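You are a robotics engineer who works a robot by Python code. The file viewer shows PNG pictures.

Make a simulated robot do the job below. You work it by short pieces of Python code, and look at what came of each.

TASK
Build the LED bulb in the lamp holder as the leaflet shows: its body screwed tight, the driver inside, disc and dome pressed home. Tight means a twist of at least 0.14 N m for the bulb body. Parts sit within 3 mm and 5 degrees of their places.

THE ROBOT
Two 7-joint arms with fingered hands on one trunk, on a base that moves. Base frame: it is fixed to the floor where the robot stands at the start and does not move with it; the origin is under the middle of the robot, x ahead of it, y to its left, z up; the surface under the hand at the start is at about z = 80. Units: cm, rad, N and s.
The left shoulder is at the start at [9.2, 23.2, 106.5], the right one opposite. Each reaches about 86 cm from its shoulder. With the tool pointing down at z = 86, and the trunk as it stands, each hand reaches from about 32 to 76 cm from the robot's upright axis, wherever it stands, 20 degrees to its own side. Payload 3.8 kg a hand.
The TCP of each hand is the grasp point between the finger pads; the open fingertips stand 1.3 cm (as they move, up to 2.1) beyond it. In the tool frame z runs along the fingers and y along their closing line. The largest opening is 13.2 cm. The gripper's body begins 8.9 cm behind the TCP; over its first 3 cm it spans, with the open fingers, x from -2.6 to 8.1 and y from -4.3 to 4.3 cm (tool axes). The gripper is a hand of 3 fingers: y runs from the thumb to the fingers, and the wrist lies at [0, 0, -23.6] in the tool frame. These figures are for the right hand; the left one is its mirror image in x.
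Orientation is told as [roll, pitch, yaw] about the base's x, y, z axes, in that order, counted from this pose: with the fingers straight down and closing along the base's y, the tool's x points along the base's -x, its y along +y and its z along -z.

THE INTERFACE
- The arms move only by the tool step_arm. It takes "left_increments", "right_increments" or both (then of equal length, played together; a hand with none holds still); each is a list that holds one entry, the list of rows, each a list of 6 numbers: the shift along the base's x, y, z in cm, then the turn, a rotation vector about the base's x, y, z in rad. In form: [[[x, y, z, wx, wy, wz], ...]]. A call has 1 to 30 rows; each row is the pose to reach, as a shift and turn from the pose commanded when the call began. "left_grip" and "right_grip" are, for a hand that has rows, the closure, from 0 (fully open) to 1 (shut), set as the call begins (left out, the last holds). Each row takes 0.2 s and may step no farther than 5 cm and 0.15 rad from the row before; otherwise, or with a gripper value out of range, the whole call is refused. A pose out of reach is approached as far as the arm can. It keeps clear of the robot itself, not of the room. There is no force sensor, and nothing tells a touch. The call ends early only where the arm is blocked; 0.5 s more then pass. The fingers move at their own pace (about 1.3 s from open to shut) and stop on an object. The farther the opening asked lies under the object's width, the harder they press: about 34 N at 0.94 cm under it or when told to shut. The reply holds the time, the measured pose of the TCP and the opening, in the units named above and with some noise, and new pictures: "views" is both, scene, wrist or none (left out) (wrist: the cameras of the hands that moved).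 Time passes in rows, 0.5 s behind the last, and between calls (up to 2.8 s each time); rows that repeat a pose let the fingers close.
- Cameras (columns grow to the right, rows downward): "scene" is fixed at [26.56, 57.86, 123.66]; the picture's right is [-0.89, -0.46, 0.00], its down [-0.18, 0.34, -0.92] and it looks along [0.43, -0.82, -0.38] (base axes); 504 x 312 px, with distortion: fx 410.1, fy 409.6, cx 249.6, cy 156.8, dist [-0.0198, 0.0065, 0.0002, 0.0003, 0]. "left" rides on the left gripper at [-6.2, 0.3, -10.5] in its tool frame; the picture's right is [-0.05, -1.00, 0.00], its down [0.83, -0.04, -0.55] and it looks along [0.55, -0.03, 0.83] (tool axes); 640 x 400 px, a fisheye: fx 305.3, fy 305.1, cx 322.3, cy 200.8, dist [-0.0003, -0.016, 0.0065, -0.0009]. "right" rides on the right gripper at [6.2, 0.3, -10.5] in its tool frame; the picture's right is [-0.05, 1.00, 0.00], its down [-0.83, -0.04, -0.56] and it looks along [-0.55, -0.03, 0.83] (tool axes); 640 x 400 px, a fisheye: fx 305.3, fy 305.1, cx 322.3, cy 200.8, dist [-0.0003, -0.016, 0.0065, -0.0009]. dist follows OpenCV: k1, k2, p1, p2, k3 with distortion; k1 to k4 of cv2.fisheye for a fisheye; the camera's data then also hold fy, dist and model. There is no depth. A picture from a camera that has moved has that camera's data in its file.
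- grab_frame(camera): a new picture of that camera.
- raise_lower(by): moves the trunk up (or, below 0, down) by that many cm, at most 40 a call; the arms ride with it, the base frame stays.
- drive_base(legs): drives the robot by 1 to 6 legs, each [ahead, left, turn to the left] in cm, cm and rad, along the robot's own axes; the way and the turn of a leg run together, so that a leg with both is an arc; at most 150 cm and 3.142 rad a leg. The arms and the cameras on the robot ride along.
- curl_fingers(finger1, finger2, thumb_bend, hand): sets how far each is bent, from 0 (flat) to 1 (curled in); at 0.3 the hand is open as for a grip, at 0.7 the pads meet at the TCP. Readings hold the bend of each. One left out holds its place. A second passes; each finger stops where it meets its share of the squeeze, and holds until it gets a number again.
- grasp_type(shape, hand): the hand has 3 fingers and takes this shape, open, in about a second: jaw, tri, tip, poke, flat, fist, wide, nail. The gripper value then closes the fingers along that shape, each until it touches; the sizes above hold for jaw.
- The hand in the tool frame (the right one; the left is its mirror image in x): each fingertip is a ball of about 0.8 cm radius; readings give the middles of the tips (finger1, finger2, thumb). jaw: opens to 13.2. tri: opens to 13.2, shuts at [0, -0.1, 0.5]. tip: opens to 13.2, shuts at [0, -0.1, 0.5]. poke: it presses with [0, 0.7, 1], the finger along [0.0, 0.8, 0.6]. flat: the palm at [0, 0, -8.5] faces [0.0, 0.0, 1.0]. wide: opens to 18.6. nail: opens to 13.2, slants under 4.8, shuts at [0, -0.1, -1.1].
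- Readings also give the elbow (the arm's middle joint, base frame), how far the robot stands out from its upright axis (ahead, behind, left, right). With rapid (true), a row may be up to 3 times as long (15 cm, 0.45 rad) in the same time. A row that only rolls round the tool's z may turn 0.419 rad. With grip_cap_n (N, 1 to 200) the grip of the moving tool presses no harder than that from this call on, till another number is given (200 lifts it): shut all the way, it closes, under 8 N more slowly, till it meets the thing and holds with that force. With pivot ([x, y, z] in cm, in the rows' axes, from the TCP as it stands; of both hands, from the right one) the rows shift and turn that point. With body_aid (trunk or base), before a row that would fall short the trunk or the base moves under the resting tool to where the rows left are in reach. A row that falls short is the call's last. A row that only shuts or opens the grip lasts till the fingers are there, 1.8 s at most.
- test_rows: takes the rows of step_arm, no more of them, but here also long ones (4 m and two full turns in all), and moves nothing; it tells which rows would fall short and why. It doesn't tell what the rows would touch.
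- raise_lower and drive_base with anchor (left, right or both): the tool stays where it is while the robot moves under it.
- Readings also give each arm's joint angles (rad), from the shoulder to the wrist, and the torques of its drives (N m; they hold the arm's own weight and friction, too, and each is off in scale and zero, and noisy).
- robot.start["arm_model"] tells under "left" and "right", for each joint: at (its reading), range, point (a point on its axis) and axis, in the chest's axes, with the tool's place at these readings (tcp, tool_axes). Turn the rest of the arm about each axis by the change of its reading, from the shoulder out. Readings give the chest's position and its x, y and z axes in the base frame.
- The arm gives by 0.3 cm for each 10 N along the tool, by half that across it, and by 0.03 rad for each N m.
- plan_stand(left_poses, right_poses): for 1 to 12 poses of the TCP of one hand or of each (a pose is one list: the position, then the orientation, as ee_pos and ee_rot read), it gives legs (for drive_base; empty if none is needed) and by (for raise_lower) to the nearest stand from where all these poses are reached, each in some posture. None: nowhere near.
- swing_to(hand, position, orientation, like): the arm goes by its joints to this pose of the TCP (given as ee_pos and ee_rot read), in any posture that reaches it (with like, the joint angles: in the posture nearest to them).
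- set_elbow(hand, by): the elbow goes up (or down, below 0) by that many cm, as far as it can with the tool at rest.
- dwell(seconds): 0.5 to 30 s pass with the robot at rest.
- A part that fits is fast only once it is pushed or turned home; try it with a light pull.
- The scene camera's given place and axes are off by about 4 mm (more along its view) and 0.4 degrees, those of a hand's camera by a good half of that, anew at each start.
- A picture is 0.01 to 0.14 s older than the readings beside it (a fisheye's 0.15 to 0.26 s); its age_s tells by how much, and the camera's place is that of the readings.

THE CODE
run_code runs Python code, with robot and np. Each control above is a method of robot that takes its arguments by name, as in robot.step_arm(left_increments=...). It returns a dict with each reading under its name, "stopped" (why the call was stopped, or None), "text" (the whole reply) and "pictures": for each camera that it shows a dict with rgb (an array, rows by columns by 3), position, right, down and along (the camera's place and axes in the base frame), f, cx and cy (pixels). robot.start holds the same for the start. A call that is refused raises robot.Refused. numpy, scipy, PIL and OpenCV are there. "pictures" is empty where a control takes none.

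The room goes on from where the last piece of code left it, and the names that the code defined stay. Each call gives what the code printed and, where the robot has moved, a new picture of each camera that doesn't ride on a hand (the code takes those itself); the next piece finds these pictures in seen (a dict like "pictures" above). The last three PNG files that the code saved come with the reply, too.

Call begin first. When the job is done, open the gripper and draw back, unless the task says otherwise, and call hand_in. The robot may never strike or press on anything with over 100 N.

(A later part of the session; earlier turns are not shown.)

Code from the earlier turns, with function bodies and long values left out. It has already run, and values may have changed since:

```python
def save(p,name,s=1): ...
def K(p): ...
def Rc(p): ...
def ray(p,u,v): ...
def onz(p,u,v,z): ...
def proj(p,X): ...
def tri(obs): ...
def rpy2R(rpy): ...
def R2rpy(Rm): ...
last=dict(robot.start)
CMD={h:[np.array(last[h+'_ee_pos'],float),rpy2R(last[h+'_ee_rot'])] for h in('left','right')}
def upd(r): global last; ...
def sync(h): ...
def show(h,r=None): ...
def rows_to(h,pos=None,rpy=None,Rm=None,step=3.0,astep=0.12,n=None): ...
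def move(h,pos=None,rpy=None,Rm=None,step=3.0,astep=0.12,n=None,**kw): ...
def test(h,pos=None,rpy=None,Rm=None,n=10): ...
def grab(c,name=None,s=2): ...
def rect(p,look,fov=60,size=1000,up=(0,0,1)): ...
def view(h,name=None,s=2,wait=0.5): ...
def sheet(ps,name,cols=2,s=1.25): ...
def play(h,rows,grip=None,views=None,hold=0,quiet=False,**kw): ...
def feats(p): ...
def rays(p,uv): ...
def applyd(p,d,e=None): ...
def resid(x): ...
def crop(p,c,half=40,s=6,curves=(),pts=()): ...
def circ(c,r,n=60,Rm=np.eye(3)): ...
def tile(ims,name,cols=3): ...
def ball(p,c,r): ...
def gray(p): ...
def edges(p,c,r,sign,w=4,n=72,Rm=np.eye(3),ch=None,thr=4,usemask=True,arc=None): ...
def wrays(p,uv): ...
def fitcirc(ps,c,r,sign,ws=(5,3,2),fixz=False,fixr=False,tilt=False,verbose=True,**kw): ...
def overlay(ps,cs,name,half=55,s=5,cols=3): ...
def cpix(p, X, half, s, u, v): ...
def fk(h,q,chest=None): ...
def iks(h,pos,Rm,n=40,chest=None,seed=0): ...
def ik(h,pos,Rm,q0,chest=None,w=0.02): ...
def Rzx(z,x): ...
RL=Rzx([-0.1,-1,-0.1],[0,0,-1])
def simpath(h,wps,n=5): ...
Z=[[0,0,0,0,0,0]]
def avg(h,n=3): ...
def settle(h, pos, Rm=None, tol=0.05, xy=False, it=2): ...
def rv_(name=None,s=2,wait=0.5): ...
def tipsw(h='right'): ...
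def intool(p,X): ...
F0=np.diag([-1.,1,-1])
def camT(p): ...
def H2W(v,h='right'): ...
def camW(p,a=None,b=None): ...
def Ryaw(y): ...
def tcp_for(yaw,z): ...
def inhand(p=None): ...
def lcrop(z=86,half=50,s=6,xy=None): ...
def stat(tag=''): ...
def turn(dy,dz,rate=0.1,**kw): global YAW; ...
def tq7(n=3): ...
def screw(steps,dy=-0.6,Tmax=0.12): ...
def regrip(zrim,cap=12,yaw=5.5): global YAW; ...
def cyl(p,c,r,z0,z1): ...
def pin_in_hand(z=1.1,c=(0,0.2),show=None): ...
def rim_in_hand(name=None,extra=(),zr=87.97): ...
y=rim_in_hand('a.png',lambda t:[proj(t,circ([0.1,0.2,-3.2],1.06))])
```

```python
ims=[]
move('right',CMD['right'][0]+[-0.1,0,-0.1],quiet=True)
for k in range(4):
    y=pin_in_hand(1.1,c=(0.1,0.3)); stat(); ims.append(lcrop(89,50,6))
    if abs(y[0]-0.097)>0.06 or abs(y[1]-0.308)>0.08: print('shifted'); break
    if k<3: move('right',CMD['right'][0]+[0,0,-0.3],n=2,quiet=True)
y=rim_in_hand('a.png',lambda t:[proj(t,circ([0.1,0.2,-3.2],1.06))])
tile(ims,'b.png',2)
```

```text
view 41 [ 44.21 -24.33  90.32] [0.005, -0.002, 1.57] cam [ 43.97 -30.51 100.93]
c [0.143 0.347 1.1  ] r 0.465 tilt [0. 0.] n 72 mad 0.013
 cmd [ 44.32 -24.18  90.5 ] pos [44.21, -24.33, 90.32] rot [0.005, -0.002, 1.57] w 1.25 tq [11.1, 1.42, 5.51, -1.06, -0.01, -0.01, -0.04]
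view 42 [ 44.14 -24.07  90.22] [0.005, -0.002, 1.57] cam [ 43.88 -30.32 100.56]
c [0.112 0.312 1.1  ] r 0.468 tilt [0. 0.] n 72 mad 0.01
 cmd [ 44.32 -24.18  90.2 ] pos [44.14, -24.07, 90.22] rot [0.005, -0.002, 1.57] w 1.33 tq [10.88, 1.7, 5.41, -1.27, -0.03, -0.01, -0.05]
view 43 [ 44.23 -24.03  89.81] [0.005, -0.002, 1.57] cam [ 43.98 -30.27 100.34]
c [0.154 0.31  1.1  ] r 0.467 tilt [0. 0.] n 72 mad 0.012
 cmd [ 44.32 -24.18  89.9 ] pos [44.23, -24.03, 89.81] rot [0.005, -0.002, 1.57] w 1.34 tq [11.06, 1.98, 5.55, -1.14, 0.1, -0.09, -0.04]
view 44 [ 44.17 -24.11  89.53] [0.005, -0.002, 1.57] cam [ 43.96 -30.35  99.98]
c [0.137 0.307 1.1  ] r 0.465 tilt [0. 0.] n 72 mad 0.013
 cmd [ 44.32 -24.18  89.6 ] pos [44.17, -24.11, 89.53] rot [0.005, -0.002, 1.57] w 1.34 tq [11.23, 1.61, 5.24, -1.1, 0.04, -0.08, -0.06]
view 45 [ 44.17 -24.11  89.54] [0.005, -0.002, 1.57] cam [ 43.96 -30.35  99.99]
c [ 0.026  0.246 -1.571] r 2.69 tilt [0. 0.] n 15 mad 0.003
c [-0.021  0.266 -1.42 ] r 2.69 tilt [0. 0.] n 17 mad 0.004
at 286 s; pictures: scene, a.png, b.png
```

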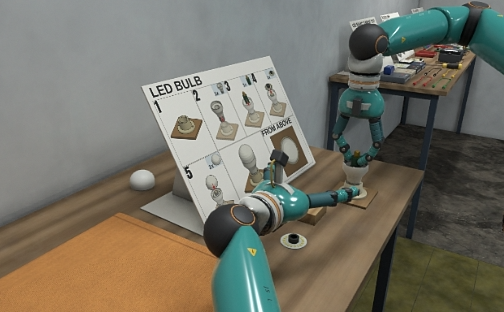

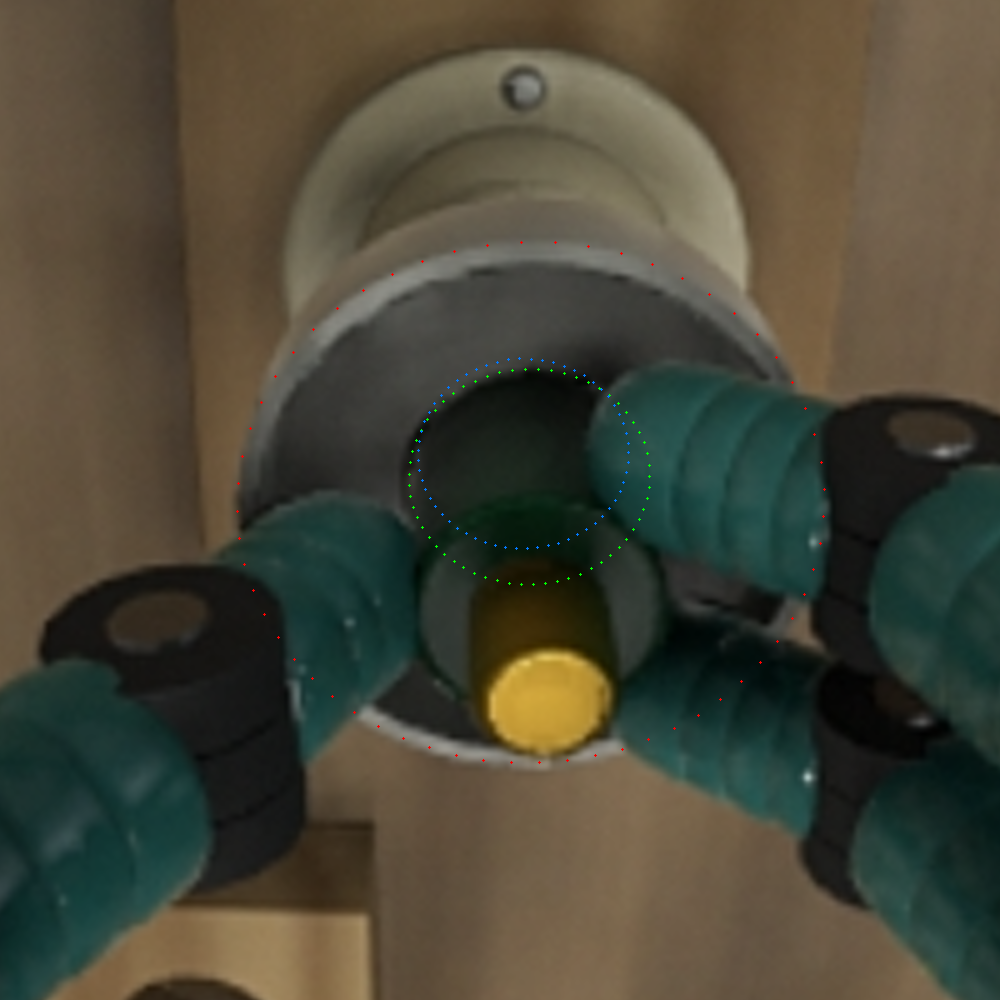

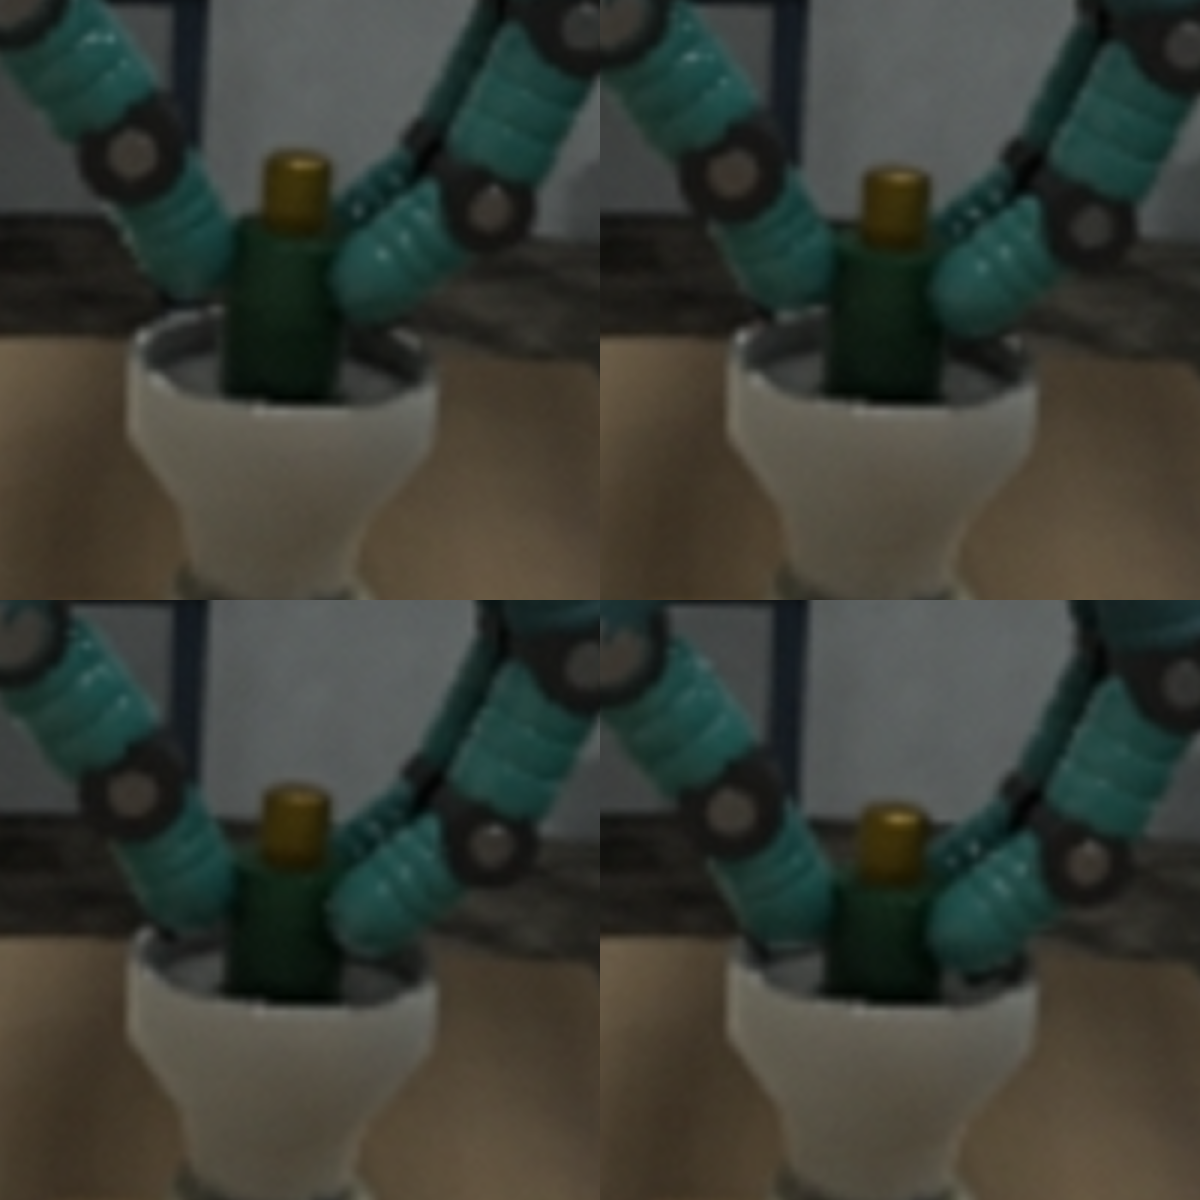

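```python
move('right',CMD['right'][0]+[0,-0.05,-0.1],quiet=True); stat()
play('right',Z,grip=0.83,hold=4); 
im1=lcrop(89,50,6); p=grab('right'); t=camT(p)
move('right',CMD['right'][0]+[0,0,4],step=1)
play('right',Z,grip=0.5,hold=2)
p=view('right'); t2=camT(p)
tile([im1,lcrop(89,50,6),crop(t,proj(t,[0,0,-2])[0],100,3),crop(t2,proj(t2,[0,0,-6])[0],60,5)],'a.png',2)
```

```text
cmd [ 44.32 -24.23  89.5 ] pos [44.2, -24.17, 89.47] rot [0.005, -0.002, 1.57] w 1.34 tq [11.18, 1.25, 5.96, -1.03, 0.06, 0.06, 0.03]
right t 288.6 pos [44.31, -24.15, 89.53] rot [0.003, -0.002, 1.57] w 2.25 stopped None | cmd [ 44.32 -24.23  89.5 ] [0.   0.   1.57]
right t 289.8 pos [44.17, -24.05, 93.62] rot [0.005, -0.002, 1.57] w 2.15 stopped None | cmd [ 44.32 -24.23  93.5 ] [0.   0.   1.57]
right t 291.2 pos [44.18, -24.05, 93.58] rot [0.005, -0.002, 1.57] w 6.59 stopped None | cmd [ 44.32 -24.23  93.5 ] [0.   0.   1.57]
view 46 [ 44.19 -24.05  93.59] [0.005, -0.002, 1.57] cam [ 43.91 -30.28 103.94]
at 292 s; pictures: scene, a.png
```

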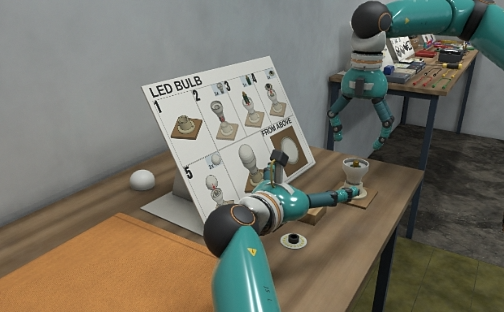

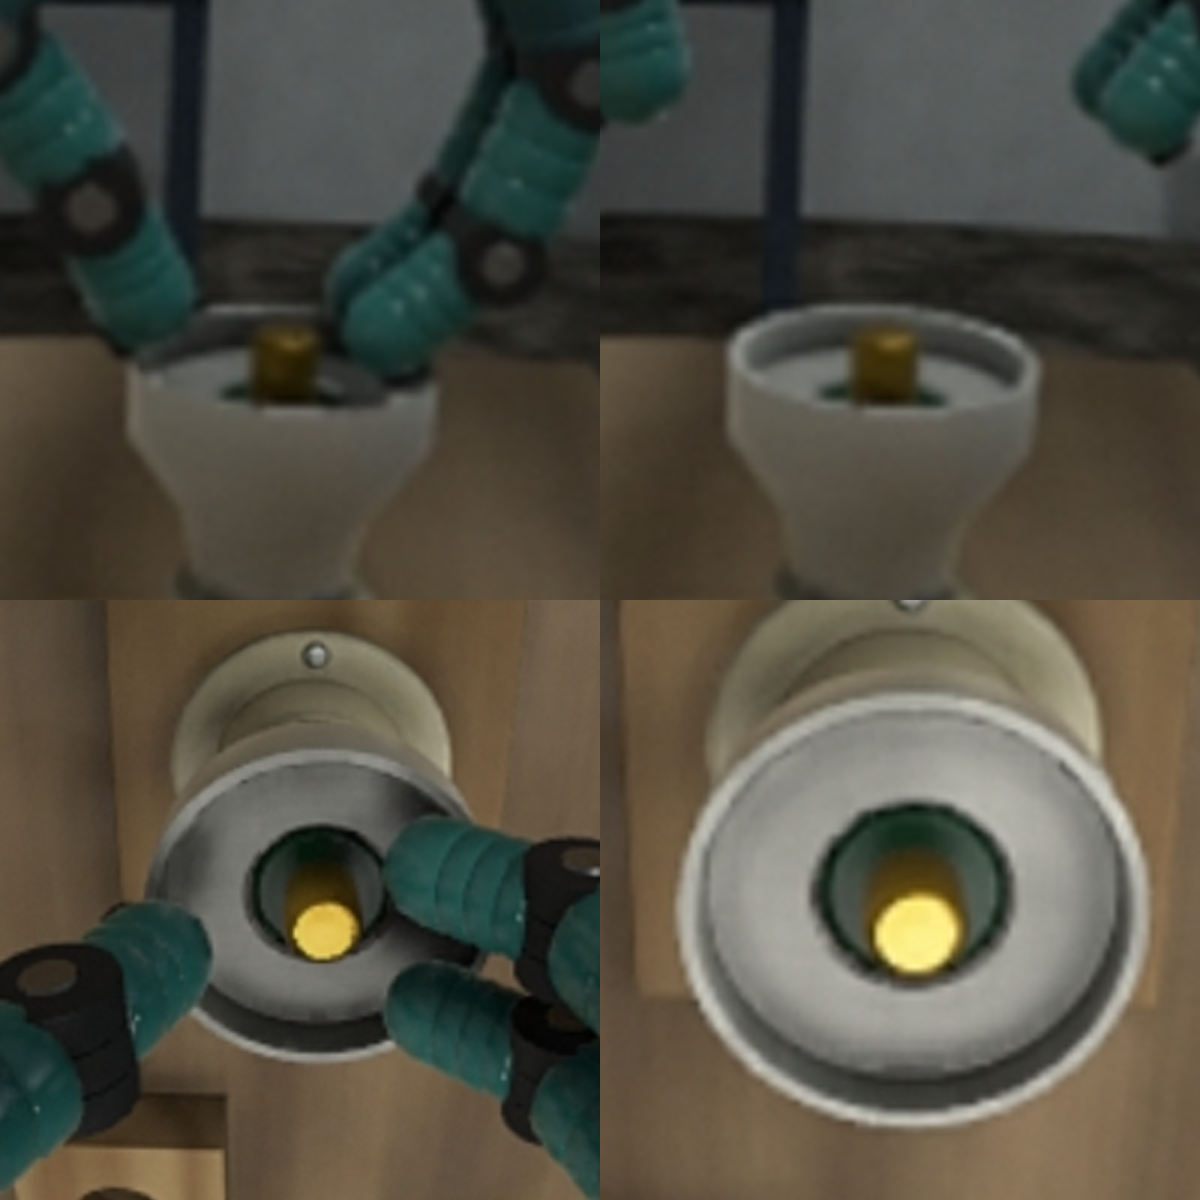

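```python
move('left',[47,13,92],Rm=RL,step=2.5); print(last['left_elbow'])
move('right',[45,-20,95],step=2.5)
move('right',[49.0,-1.65,92],step=2.5,grip=0.6)
move('right',[49.0,-1.65,85],step=2)
a,b=avg('right',2); d1=camW(view('right',wait=0),a,b); print(last['right_joint angles'])
dd=fitcirc([d1],[48.78,-1.63,80.3],2.385,-1,ws=(8,4,2),usemask=False,fixr=True)
dd2=fitcirc([d1],[48.78,-1.63,80.3],2.385,-1,ws=(8,4,2),usemask=False,fixz=True)
tile([crop(d1,proj(d1,dd[:3])[0],60,8,[proj(d1,circ(dd[:3],2.385))]+cyl(d1,dd,0.95,dd[2],dd[2]+0.85)+[proj(d1,circ(dd[:3]+[0,0,.85],.62))])],'a.png',1)
pl=view('left',wait=0); tile([crop(pl,proj(pl,[48.8,-1.6,82.5])[0],70,7,[ball(pl,t,.8) for t in tipsw()])],'b.png',1)
```

```text
left t 293.6 pos [47.19, 13.18, 91.87] rot [0.019, -1.473, -1.689] w 13.2 stopped None | cmd [47. 13. 92.] [-0.    -1.472 -1.67 ]
[22.32, 47.45, 88.25]
right t 294.3 pos [44.67, -19.74, 94.9] rot [0.005, 0.0, 1.57] w 6.59 stopped None | cmd [ 45. -20.  95.] [0.   0.   1.57]
right t 296.4 pos [48.9, -1.82, 91.74] rot [0.006, 0.001, 1.57] w 5.28 stopped None | cmd [49.   -1.65 92.  ] [0.   0.   1.57]
right t 297.5 pos [49.03, -1.9, 84.95] rot [0.004, -0.001, 1.57] w 5.28 stopped None | cmd [49.   -1.65 85.  ] [0.   0.   1.57]
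view 47 [49.02 -1.88 84.99] [0.004, -0.001, 1.57] cam [48.66 -8.14 95.48]
[2.182, 0.784, -1.534, 1.702, -1.377, 1.393, 1.365]
c [48.793 -1.492 80.248] r 2.385 tilt [0. 0.] n 72 mad 0.006
c [48.794 -1.515 80.3  ] r 2.377 tilt [0. 0.] n 72 mad 0.006
view 48 [46.96 13.12 91.98] [0.02, -1.471, -1.689] cam [48.5  22.82 99.15]
at 299 s; pictures: scene, a.png, b.png
```

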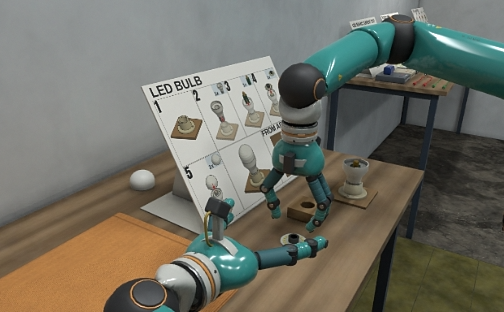

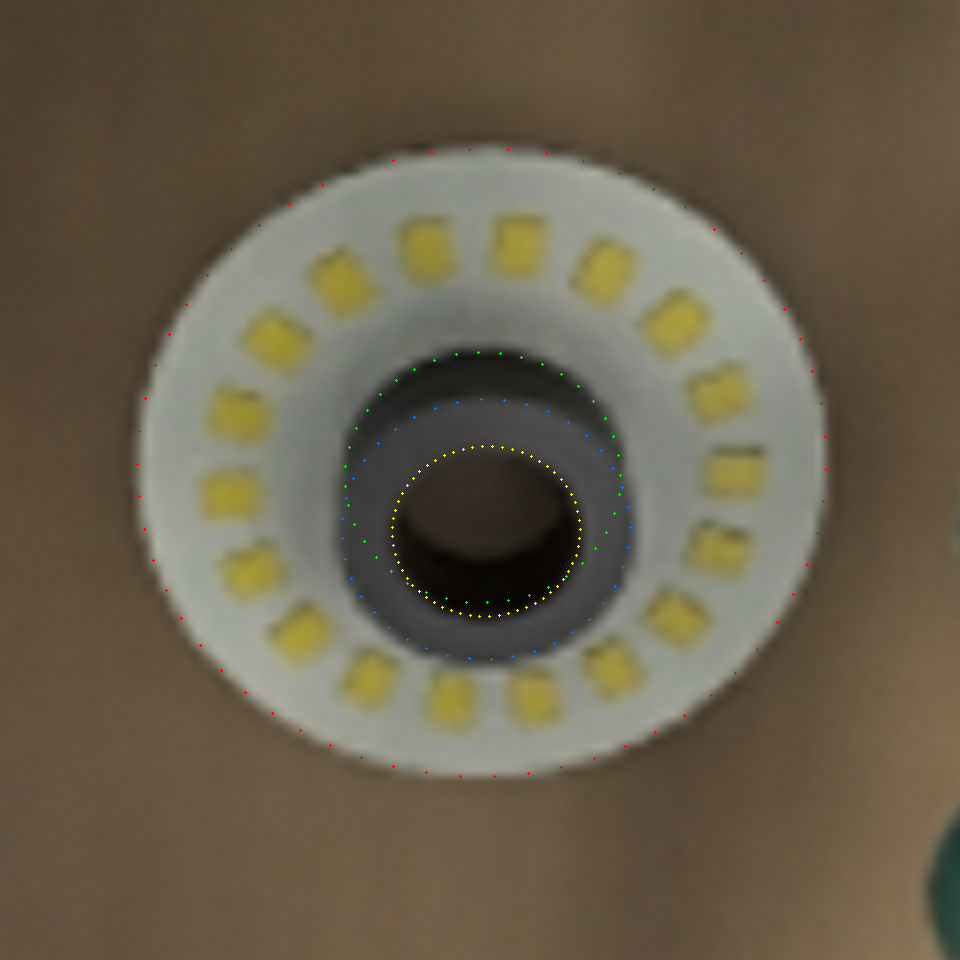

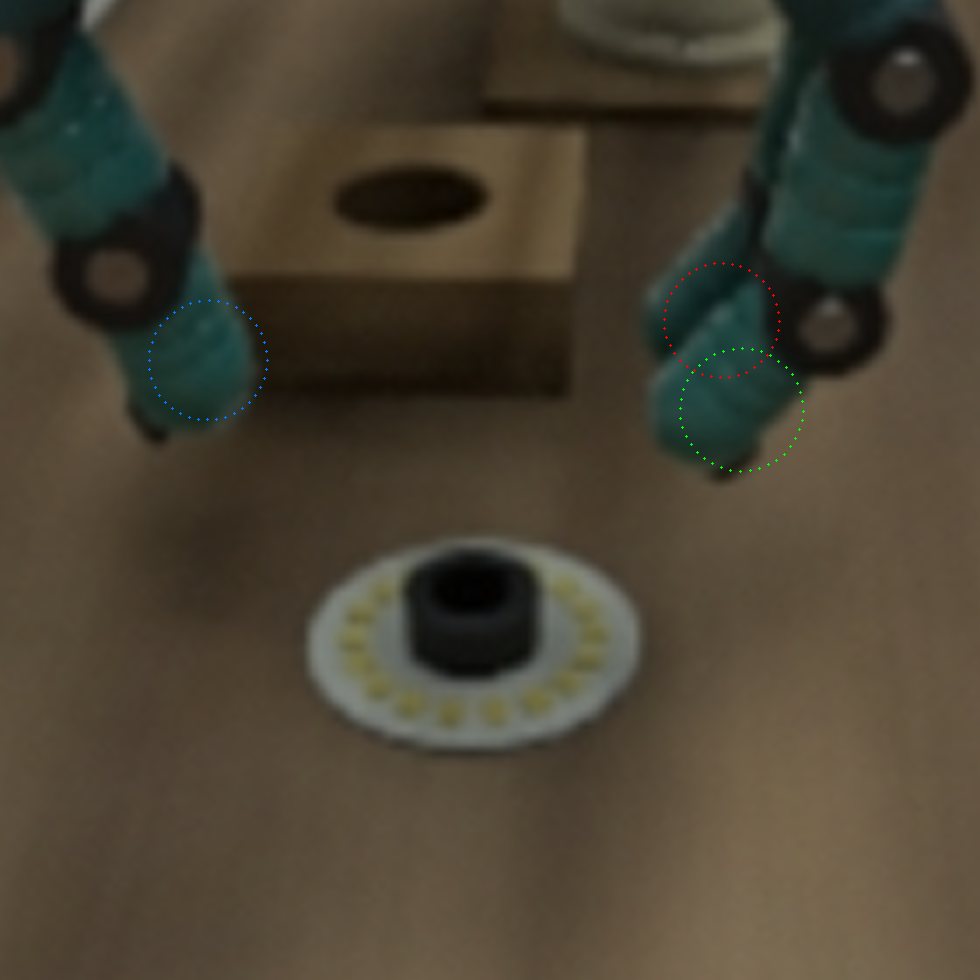

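```python
move('right',[49.08,-1.35,83.3],step=1,grip=0.83,hold=2)
def disc_in_hand(c0=None,name=None,fixz=False,tilt=False):
    p=view('right'); t=camT(p)
    if c0 is None: c0=F0@((np.array([48.79,-1.5,80.27])-p['ee'])@p['eeR'])
    c0=np.array(c0,float)
    y=fitcirc([t],c0,2.385,-1,ws=(7,3,2),usemask=False,fixr=True,fixz=fixz,tilt=tilt,arc=lambda X:(X[0]-c0[0])<-1.5 or ((X[0]-c0[0])>0.8 and X[1]-c0[1]<0))
    h=fitcirc([t],y[:3]+[0,0,0.85],0.62,1,ws=(4,2),usemask=False,fixr=True,fixz=True,thr=1.5)
    if name: tile([crop(t,proj(t,y[:3])[0],85,6,[proj(t,circ(y[:3],2.385))]+cyl(t,y,0.97,y[2],y[2]+0.85)+[proj(t,circ(h[:3],.62))])],name,1)
    return y,h
y,h=disc_in_hand()
move('right',CMD['right'][0]+H2W([y[0]-0.03,y[1]-0.3,0])+[0,0,-1.1],step=0.6)
y,h=disc_in_hand(name='a.png'); print(last['right_fingertips'])
PLD=view('left',wait=0)
def dcrop(): return crop(grab('left'),proj(PLD,[48.8,-1.6,81.5])[0],45,7)
tile([dcrop()],'b.png',1)
```

```text
right t 299.8 pos [48.98, -1.42, 83.16] rot [0.004, -0.001, 1.57] w 2.63 stopped None | cmd [49.08 -1.35 83.3 ] [0.   0.   1.57]
view 49 [48.99 -1.42 83.17] [0.004, -0.001, 1.57] cam [48.7  -7.73 93.77]
c [-0.033  0.125 -3.073] r 2.385 tilt [0. 0.] n 29 mad 0.005
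c [-0.016  0.122 -2.223] r 0.62 tilt [0. 0.] n 72 mad 0.01
right t 301.1 pos [49.22, -1.48, 82.22] rot [0.004, -0.001, 1.57] w 2.08 stopped None | cmd [49.25 -1.41 82.2 ] [0.   0.   1.57]
view 50 [49.19 -1.45 82.23] [0.004, -0.001, 1.57] cam [48.83 -7.72 92.76]
c [-0.042  0.349 -1.978] r 2.385 tilt [0. 0.] n 34 mad 0.007
c [-0.013  0.343 -1.128] r 0.62 tilt [0. 0.] n 65 mad 0.006
[[1.17, 1.98, 0.54], [-1.21, 1.89, 0.46], [0.03, -2.02, 0.58]]
view 51 [46.96 13.12 91.98] [0.02, -1.471, -1.689] cam [48.5  22.82 99.15]
at 302 s; pictures: scene, a.png, b.png
```

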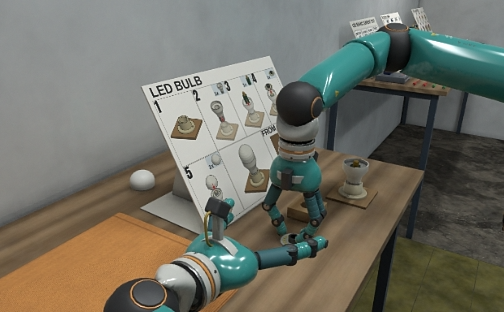

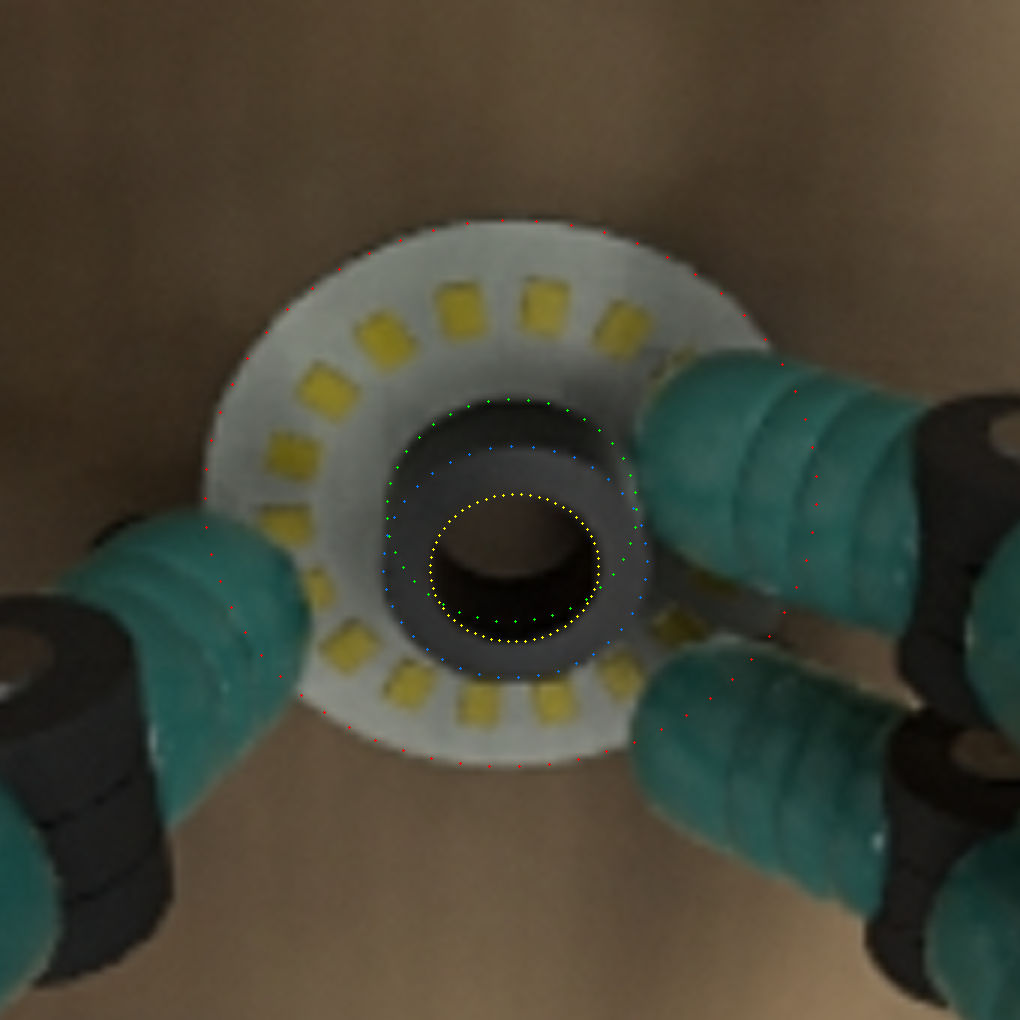

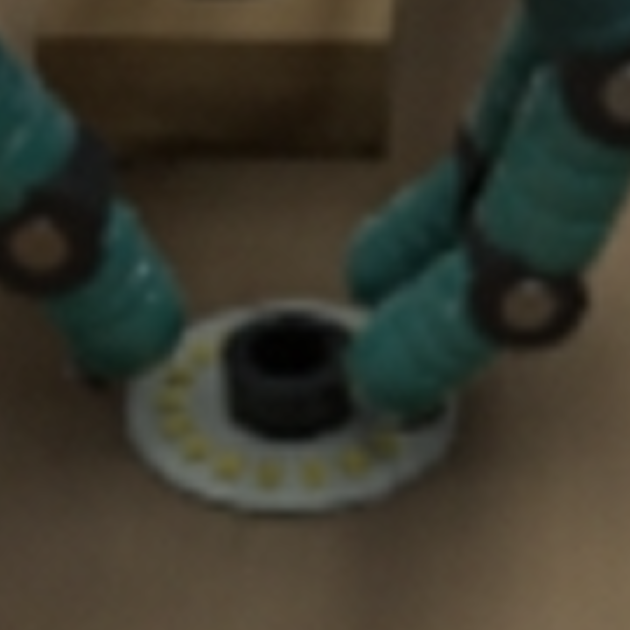

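```python
play('right',Z,grip=0.875,hold=3,grip_cap_n=5); print(last['right_fingertips'])
ims=[]
for k in range(5):
    move('right',CMD['right'][0]+[0,0,-0.3 if k==0 else -0.15],n=2,quiet=True)
    y,h=disc_in_hand([0,0.33,80.27-last['right_ee_pos'][2]],name='a.png'); stat(); print(last['right_fingertips']); ims.append(dcrop())
    if last['right_joint torques'][0]<TQ0-1.3 if k else False: break
    if k==0: TQ0=last['right_joint torques'][0]
    if y[2]>-1.3: break
tile(ims,'b.png',3)
```

```text
right t 303.0 pos [49.19, -1.45, 82.23] rot [0.004, -0.001, 1.57] w 1.78 stopped None | cmd [49.25 -1.41 82.2 ] [0.   0.   1.57]
[[1.2, 1.71, 0.49], [-1.25, 1.61, 0.5], [-0.04, -1.67, 0.43]]
view 52 [49.23 -1.3  81.93] [0.004, -0.001, 1.57] cam [48.76 -7.57 92.35]
c [-0.064  0.378 -1.671] r 2.385 tilt [0. 0.] n 31 mad 0.006
c [-0.038  0.372 -0.821] r 0.62 tilt [0. 0.] n 61 mad 0.006
 cmd [49.25 -1.41 81.9 ] pos [49.23, -1.3, 81.93] rot [0.004, -0.001, 1.57] w 1.78 tq [16.69, 4.07, 5.67, -0.63, 0.03, -0.02, -0.08]
[[1.2, 1.71, 0.49], [-1.25, 1.61, 0.5], [-0.04, -1.67, 0.43]]
view 53 [49.18 -1.47 81.72] [0.004, -0.001, 1.57] cam [48.94 -7.7  92.18]
c [-0.051  0.383 -1.428] r 2.385 tilt [0. 0.] n 32 mad 0.009
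c [-0.026  0.37  -0.578] r 0.62 tilt [0. 0.] n 61 mad 0.008
 cmd [49.25 -1.41 81.75] pos [49.18, -1.47, 81.72] rot [0.004, -0.001, 1.57] w 1.78 tq [16.67, 3.56, 5.79, -0.42, 0.0, -0.03, -0.02]
[[1.2, 1.71, 0.49], [-1.25, 1.61, 0.5], [-0.04, -1.67, 0.43]]
view 54 [49.12 -1.34 81.51] [0.0, -0.003, 1.569] cam [48.84 -7.63 92.08]
c [-0.078  0.364 -1.396] r 2.385 tilt [0. 0.] n 32 mad 0.009
c [-0.053  0.352 -0.546] r 0.62 tilt [0. 0.] n 59 mad 0.005
 cmd [49.25 -1.41 81.6 ] pos [49.12, -1.34, 81.51] rot [0.0, -0.003, 1.569] w 1.78 tq [15.46, 3.34, 5.21, -0.12, 0.15, -0.15, -0.05]
[[1.2, 1.71, 0.49], [-1.25, 1.61, 0.5], [-0.04, -1.67, 0.43]]
view 55 [49.14 -1.29 81.49] [-0.003, -0.002, 1.568] cam [48.89 -7.51 92.09]
c [-0.087  0.394 -1.387] r 2.385 tilt [0. 0.] n 32 mad 0.005
c [-0.057  0.384 -0.537] r 0.62 tilt [0. 0.] n 60 mad 0.008
 cmd [49.25 -1.41 81.45] pos [49.14, -1.29, 81.49] rot [-0.003, -0.002, 1.568] w 1.72 tq [13.73, 2.67, 4.05, -0.11, 0.08, -0.14, -0.08]
[[1.2, 1.55, 0.48], [-1.25, 1.61, 0.5], [-0.04, -1.67, 0.43]]
at 308 s; pictures: scene, a.png, b.png
```

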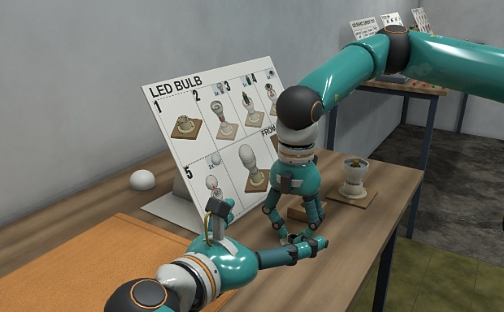

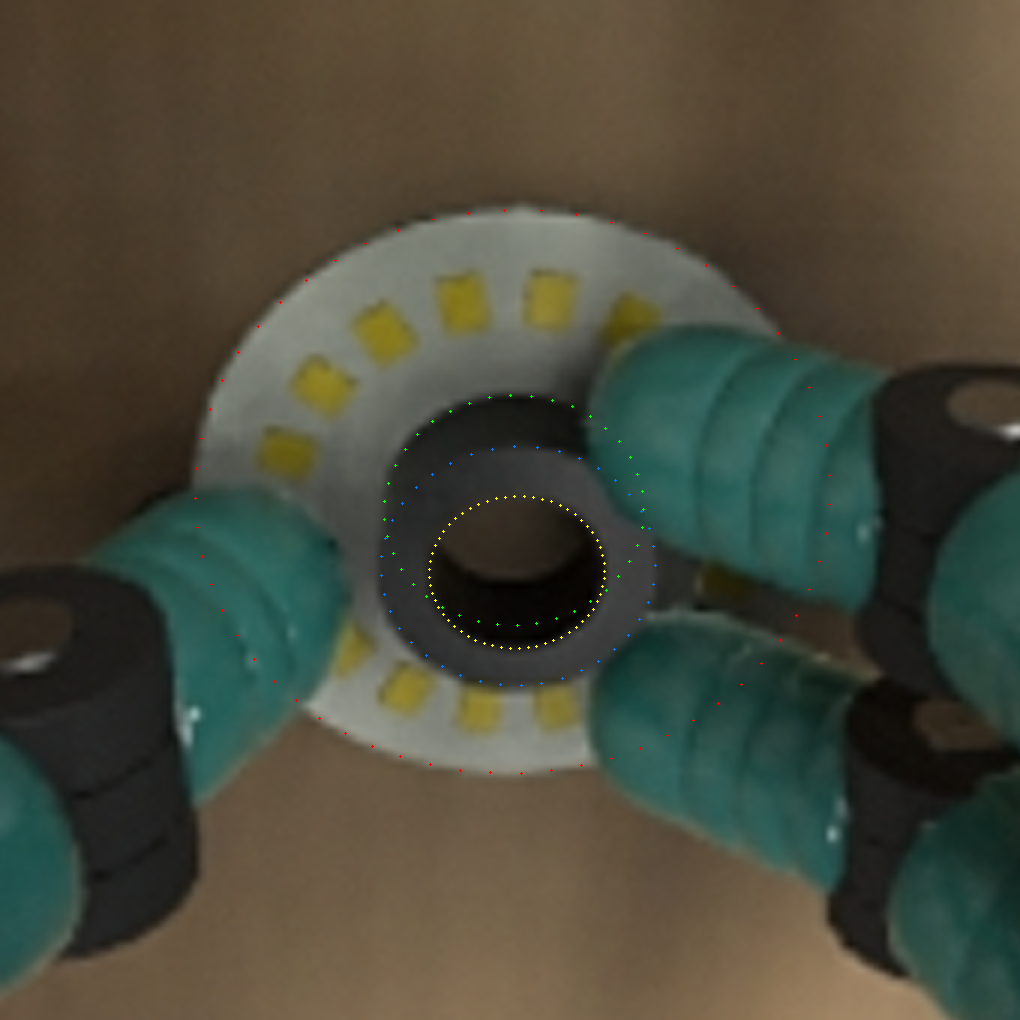

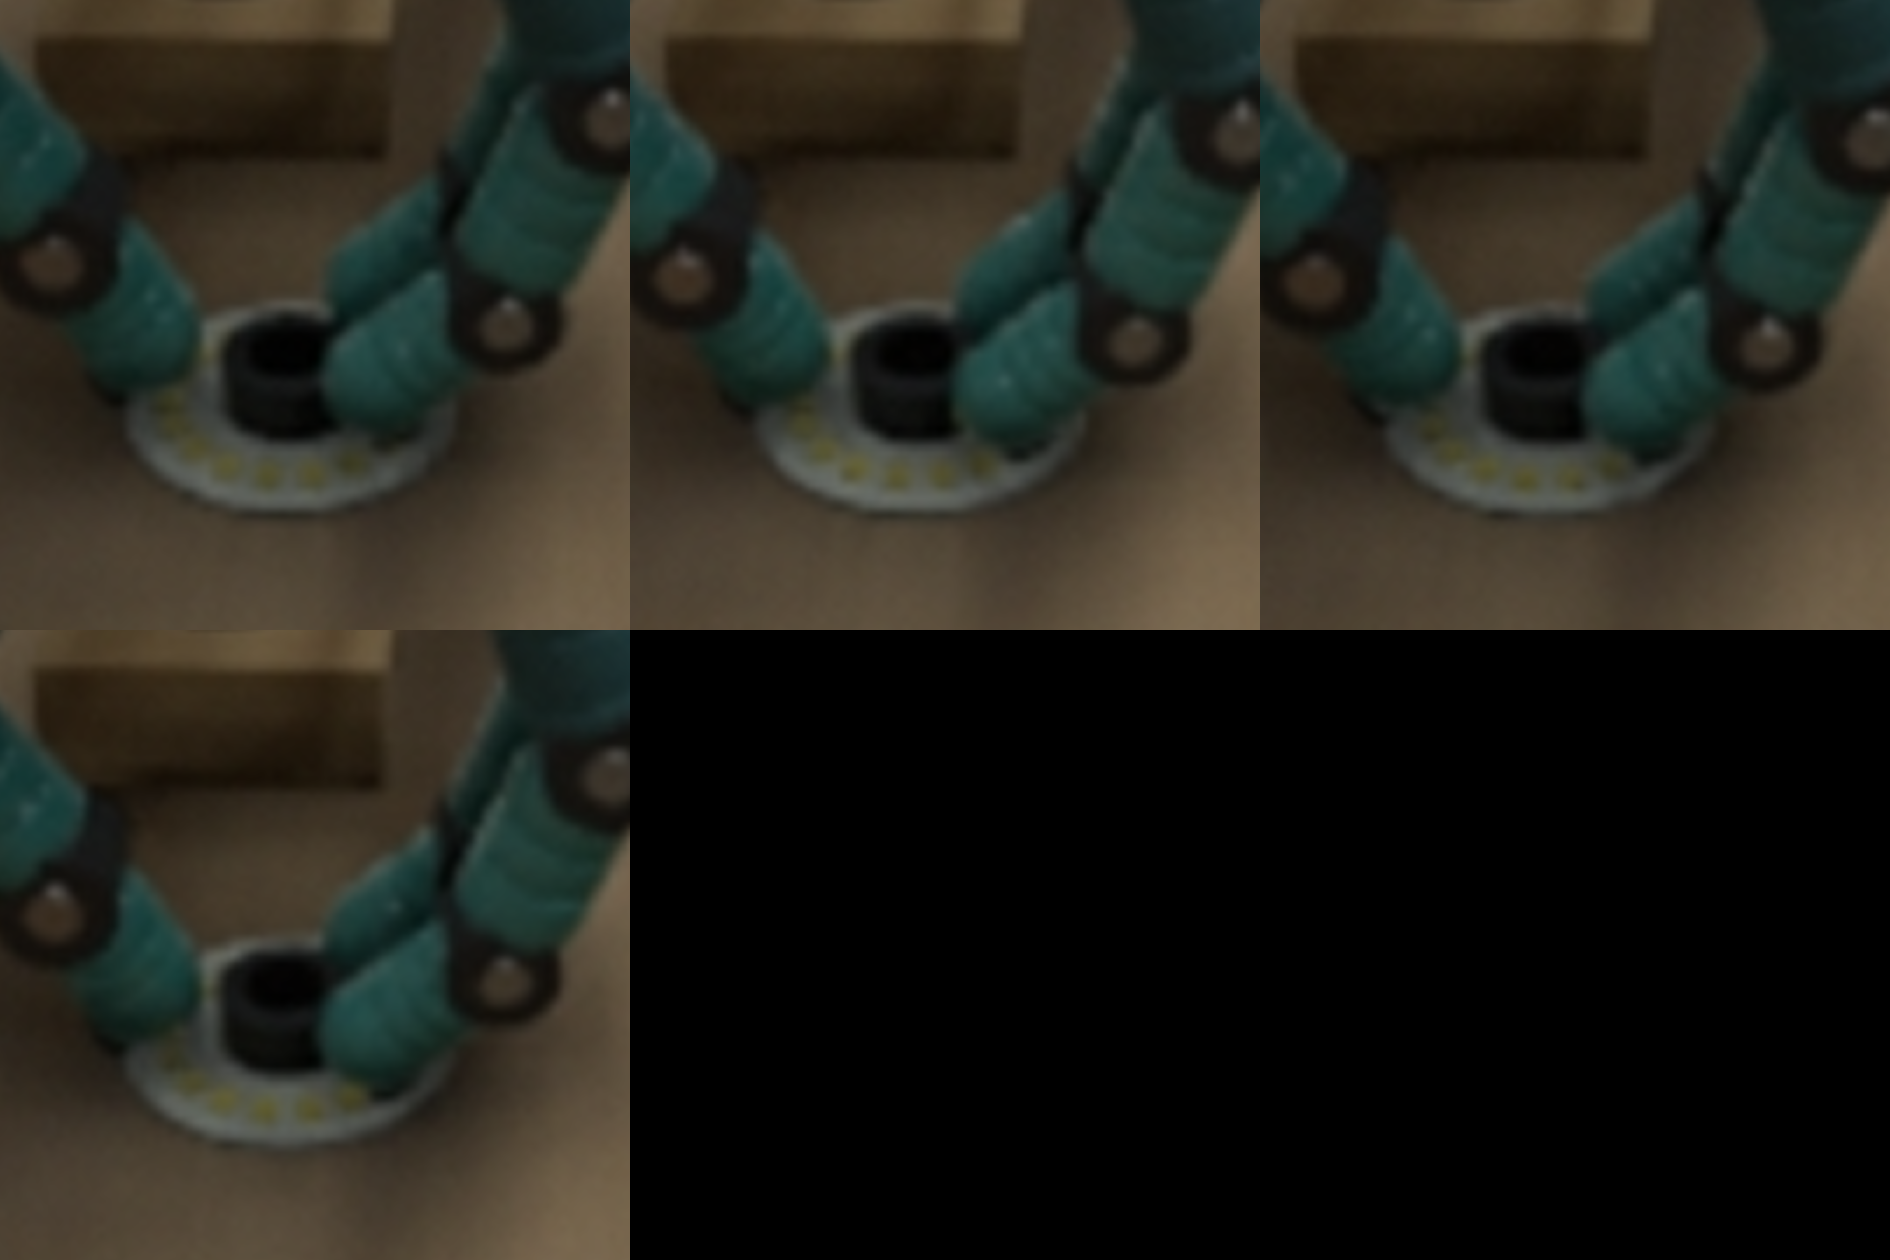

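```python
move('right',CMD['right'][0]+[-0.03,-0.03,0.2],n=2,quiet=True)
y,h=disc_in_hand([-0.05,0.37,-1.4]); stat()
play('right',Z,grip=1.0,hold=8,grip_cap_n=6); print(last['right_fingertips'])
y,h=disc_in_hand([-0.05,0.37,-1.4],name='a.png'); stat()
tile([dcrop()],'b.png',1)
```

```text
view 56 [49.07 -1.3  81.7 ] [0.003, -0.002, 1.569] cam [48.94 -7.57 92.06]
c [-0.078  0.324 -1.431] r 2.385 tilt [0. 0.] n 33 mad 0.006
c [-0.046  0.321 -0.581] r 0.62 tilt [0. 0.] n 60 mad 0.009
 cmd [49.22 -1.44 81.65] pos [49.07, -1.3, 81.7] rot [0.003, -0.002, 1.569] w 1.7 tq [14.91, 4.06, 5.07, -0.56, -0.1, -0.04, -0.05]
right t 311.0 pos [49.04, -1.31, 81.68] rot [0.003, -0.002, 1.569] w 1.04 stopped None | cmd [49.22 -1.44 81.65] [0.   0.   1.57]
[[1.23, 1.4, 0.47], [-1.17, 1.3, 0.48], [-0.05, -1.34, 0.42]]
view 57 [49.04 -1.31 81.68] [0.003, -0.002, 1.569] cam [48.9  -7.56 92.05]
c [-0.086  0.337 -1.41 ] r 2.385 tilt [0. 0.] n 30 mad 0.005
c [-0.053  0.336 -0.56 ] r 0.62 tilt [0. 0.] n 59 mad 0.007
 cmd [49.22 -1.44 81.65] pos [49.04, -1.31, 81.68] rot [0.003, -0.002, 1.569] w 1.04 tq [15.45, 3.78, 5.43, -0.73, -0.16, -0.03, -0.08]
at 312 s; pictures: scene, a.png, b.png
```

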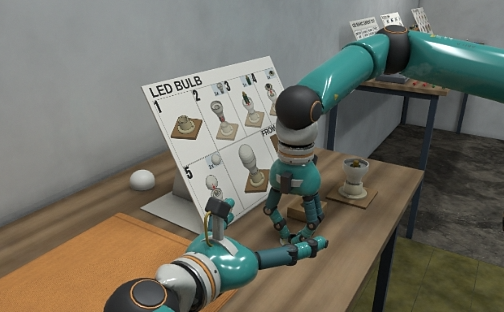

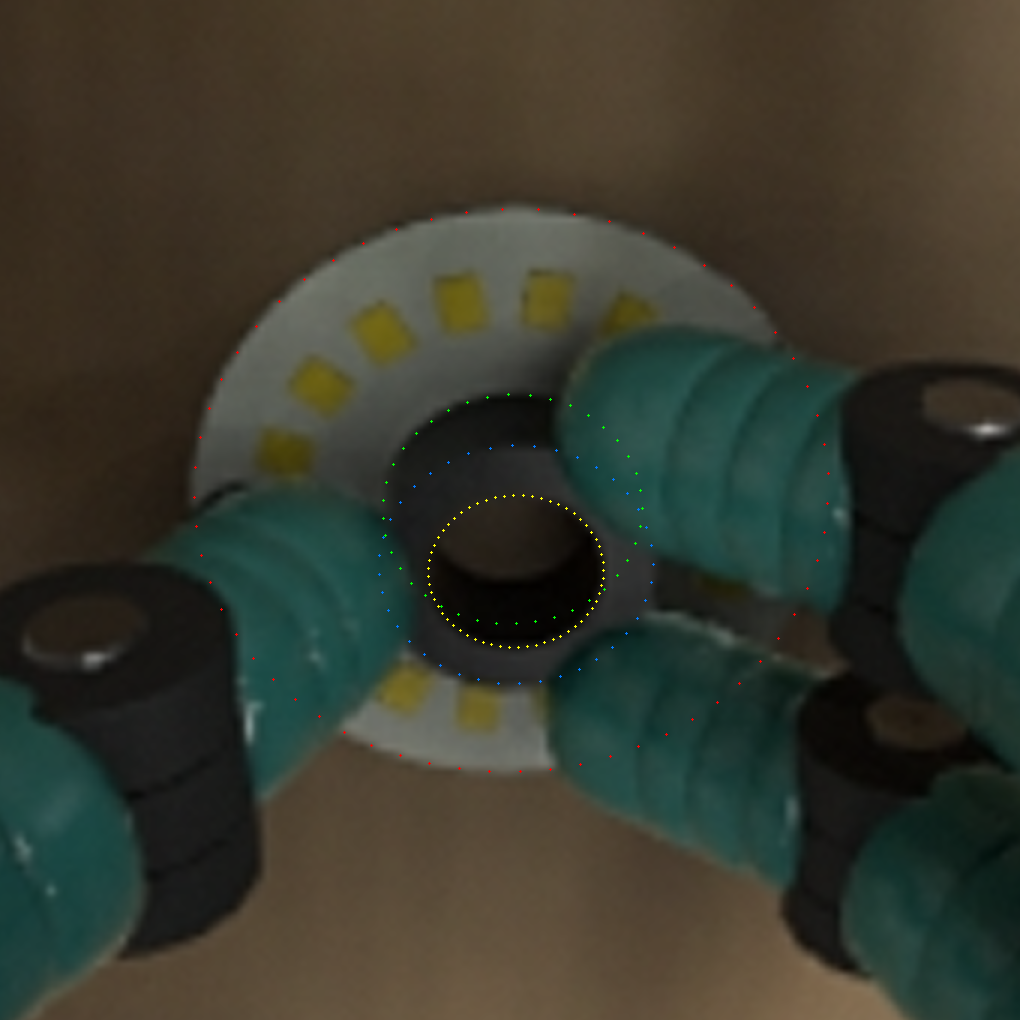

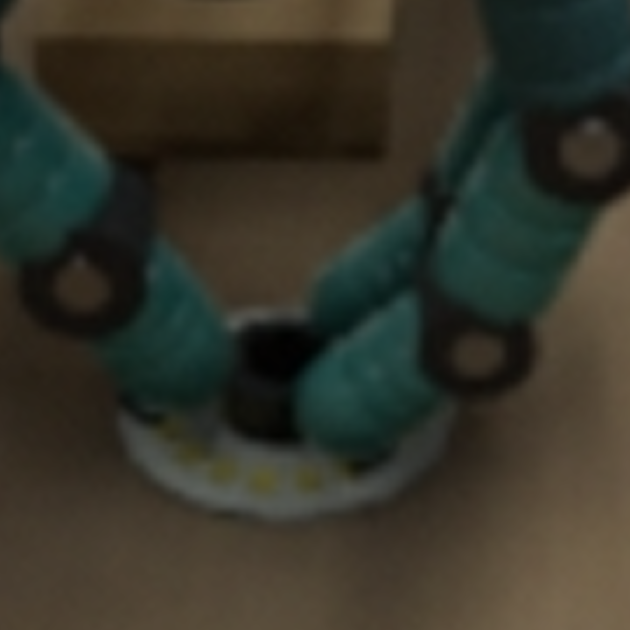

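```python
move('right',CMD['right'][0]+[0,0,0.8],n=4)
upd(robot.dwell(seconds=2))
y,h=disc_in_hand([-0.08,0.34,-1.41],name='a.png'); stat(); print(last['right_fingertips'])
tile([dcrop()],'b.png',1)
```

```text
right t 312.6 pos [49.12, -1.38, 82.4] rot [0.001, -0.002, 1.569] w 1.02 stopped None | cmd [49.22 -1.44 82.45] [0.   0.   1.57]
view 58 [49.12 -1.38 82.37] [0.003, -0.002, 1.569] cam [48.89 -7.59 92.92]
c [-0.062  0.317 -1.579] r 2.385 tilt [0. 0.] n 31 mad 0.01
c [ 0.033  0.295 -0.729] r 0.62 tilt [0. 0.] n 65 mad 0.007
 cmd [49.22 -1.44 82.45] pos [49.12, -1.38, 82.37] rot [0.003, -0.002, 1.569] w 1.02 tq [16.43, 3.81, 5.93, -0.64, 0.02, -0.03, -0.01]
[[1.23, 1.4, 0.47], [-1.25, 1.21, 0.51], [-0.05, -1.34, 0.42]]
at 315 s; pictures: scene, a.png, b.png
```

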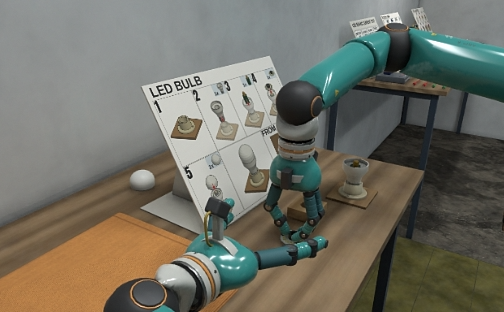

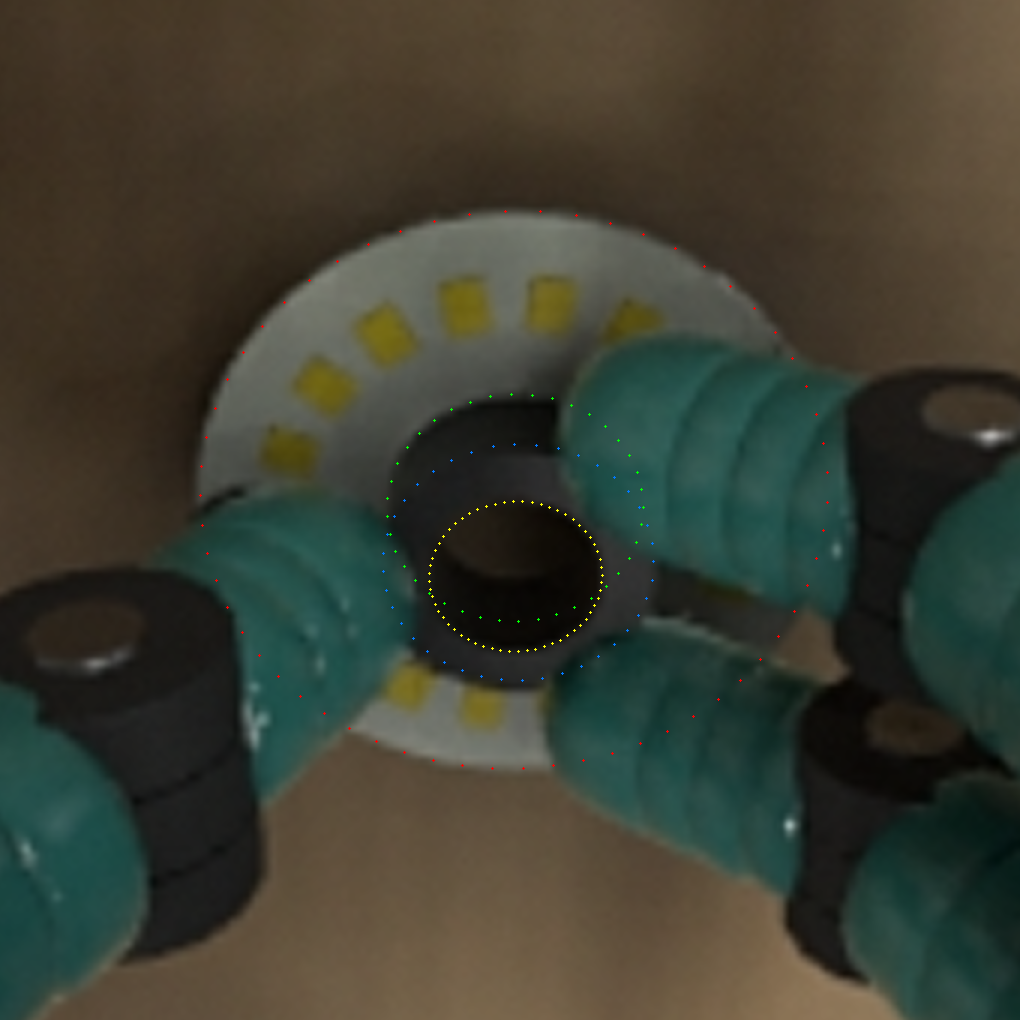

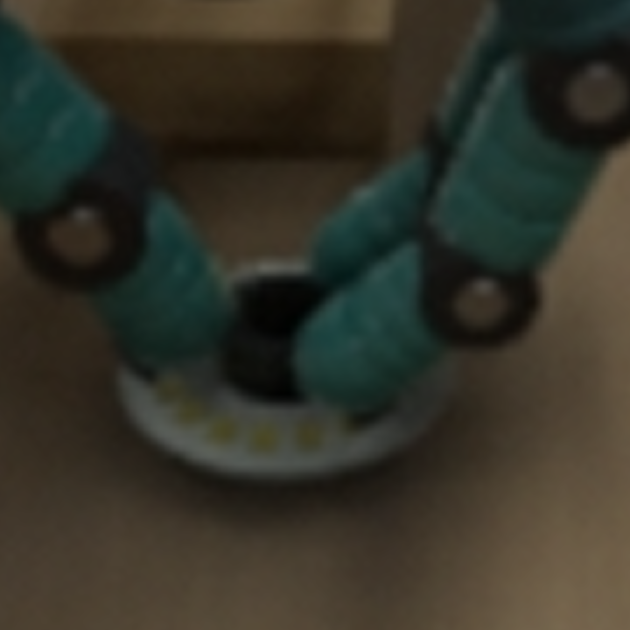

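```python
for k in range(3):
    upd(robot.dwell(seconds=4))
    y,h=disc_in_hand([-0.06,0.32,-1.55],name='a.png',tilt=True)
print(last['right_fingertips'],last['right_gripper_width'])
```

```text
view 59 [49.12 -1.38 82.37] [0.003, -0.002, 1.569] cam [48.89 -7.6  92.92]
c [-0.157  0.304 -1.317] r 2.385 tilt [-0.002  0.029] n 31 mad 0.006
c [-0.126  0.281 -0.467] r 0.62 tilt [0. 0.] n 65 mad 0.006
view 60 [49.12 -1.38 82.37] [0.003, -0.002, 1.569] cam [48.89 -7.6  92.91]
c [-0.16   0.304 -1.31 ] r 2.385 tilt [0.001 0.03 ] n 31 mad 0.007
c [-0.132  0.28  -0.46 ] r 0.62 tilt [0. 0.] n 65 mad 0.008
view 61 [49.12 -1.38 82.37] [0.003, -0.002, 1.569] cam [48.89 -7.59 92.92]
c [-0.165  0.305 -1.3  ] r 2.385 tilt [0.001 0.032] n 31 mad 0.007
c [-0.138  0.28  -0.45 ] r 0.62 tilt [0. 0.] n 65 mad 0.007
[[1.23, 1.4, 0.47], [-1.25, 1.21, 0.51], [-0.05, -1.34, 0.42]] 1.01
at 329 s; pictures: scene, a.png
```

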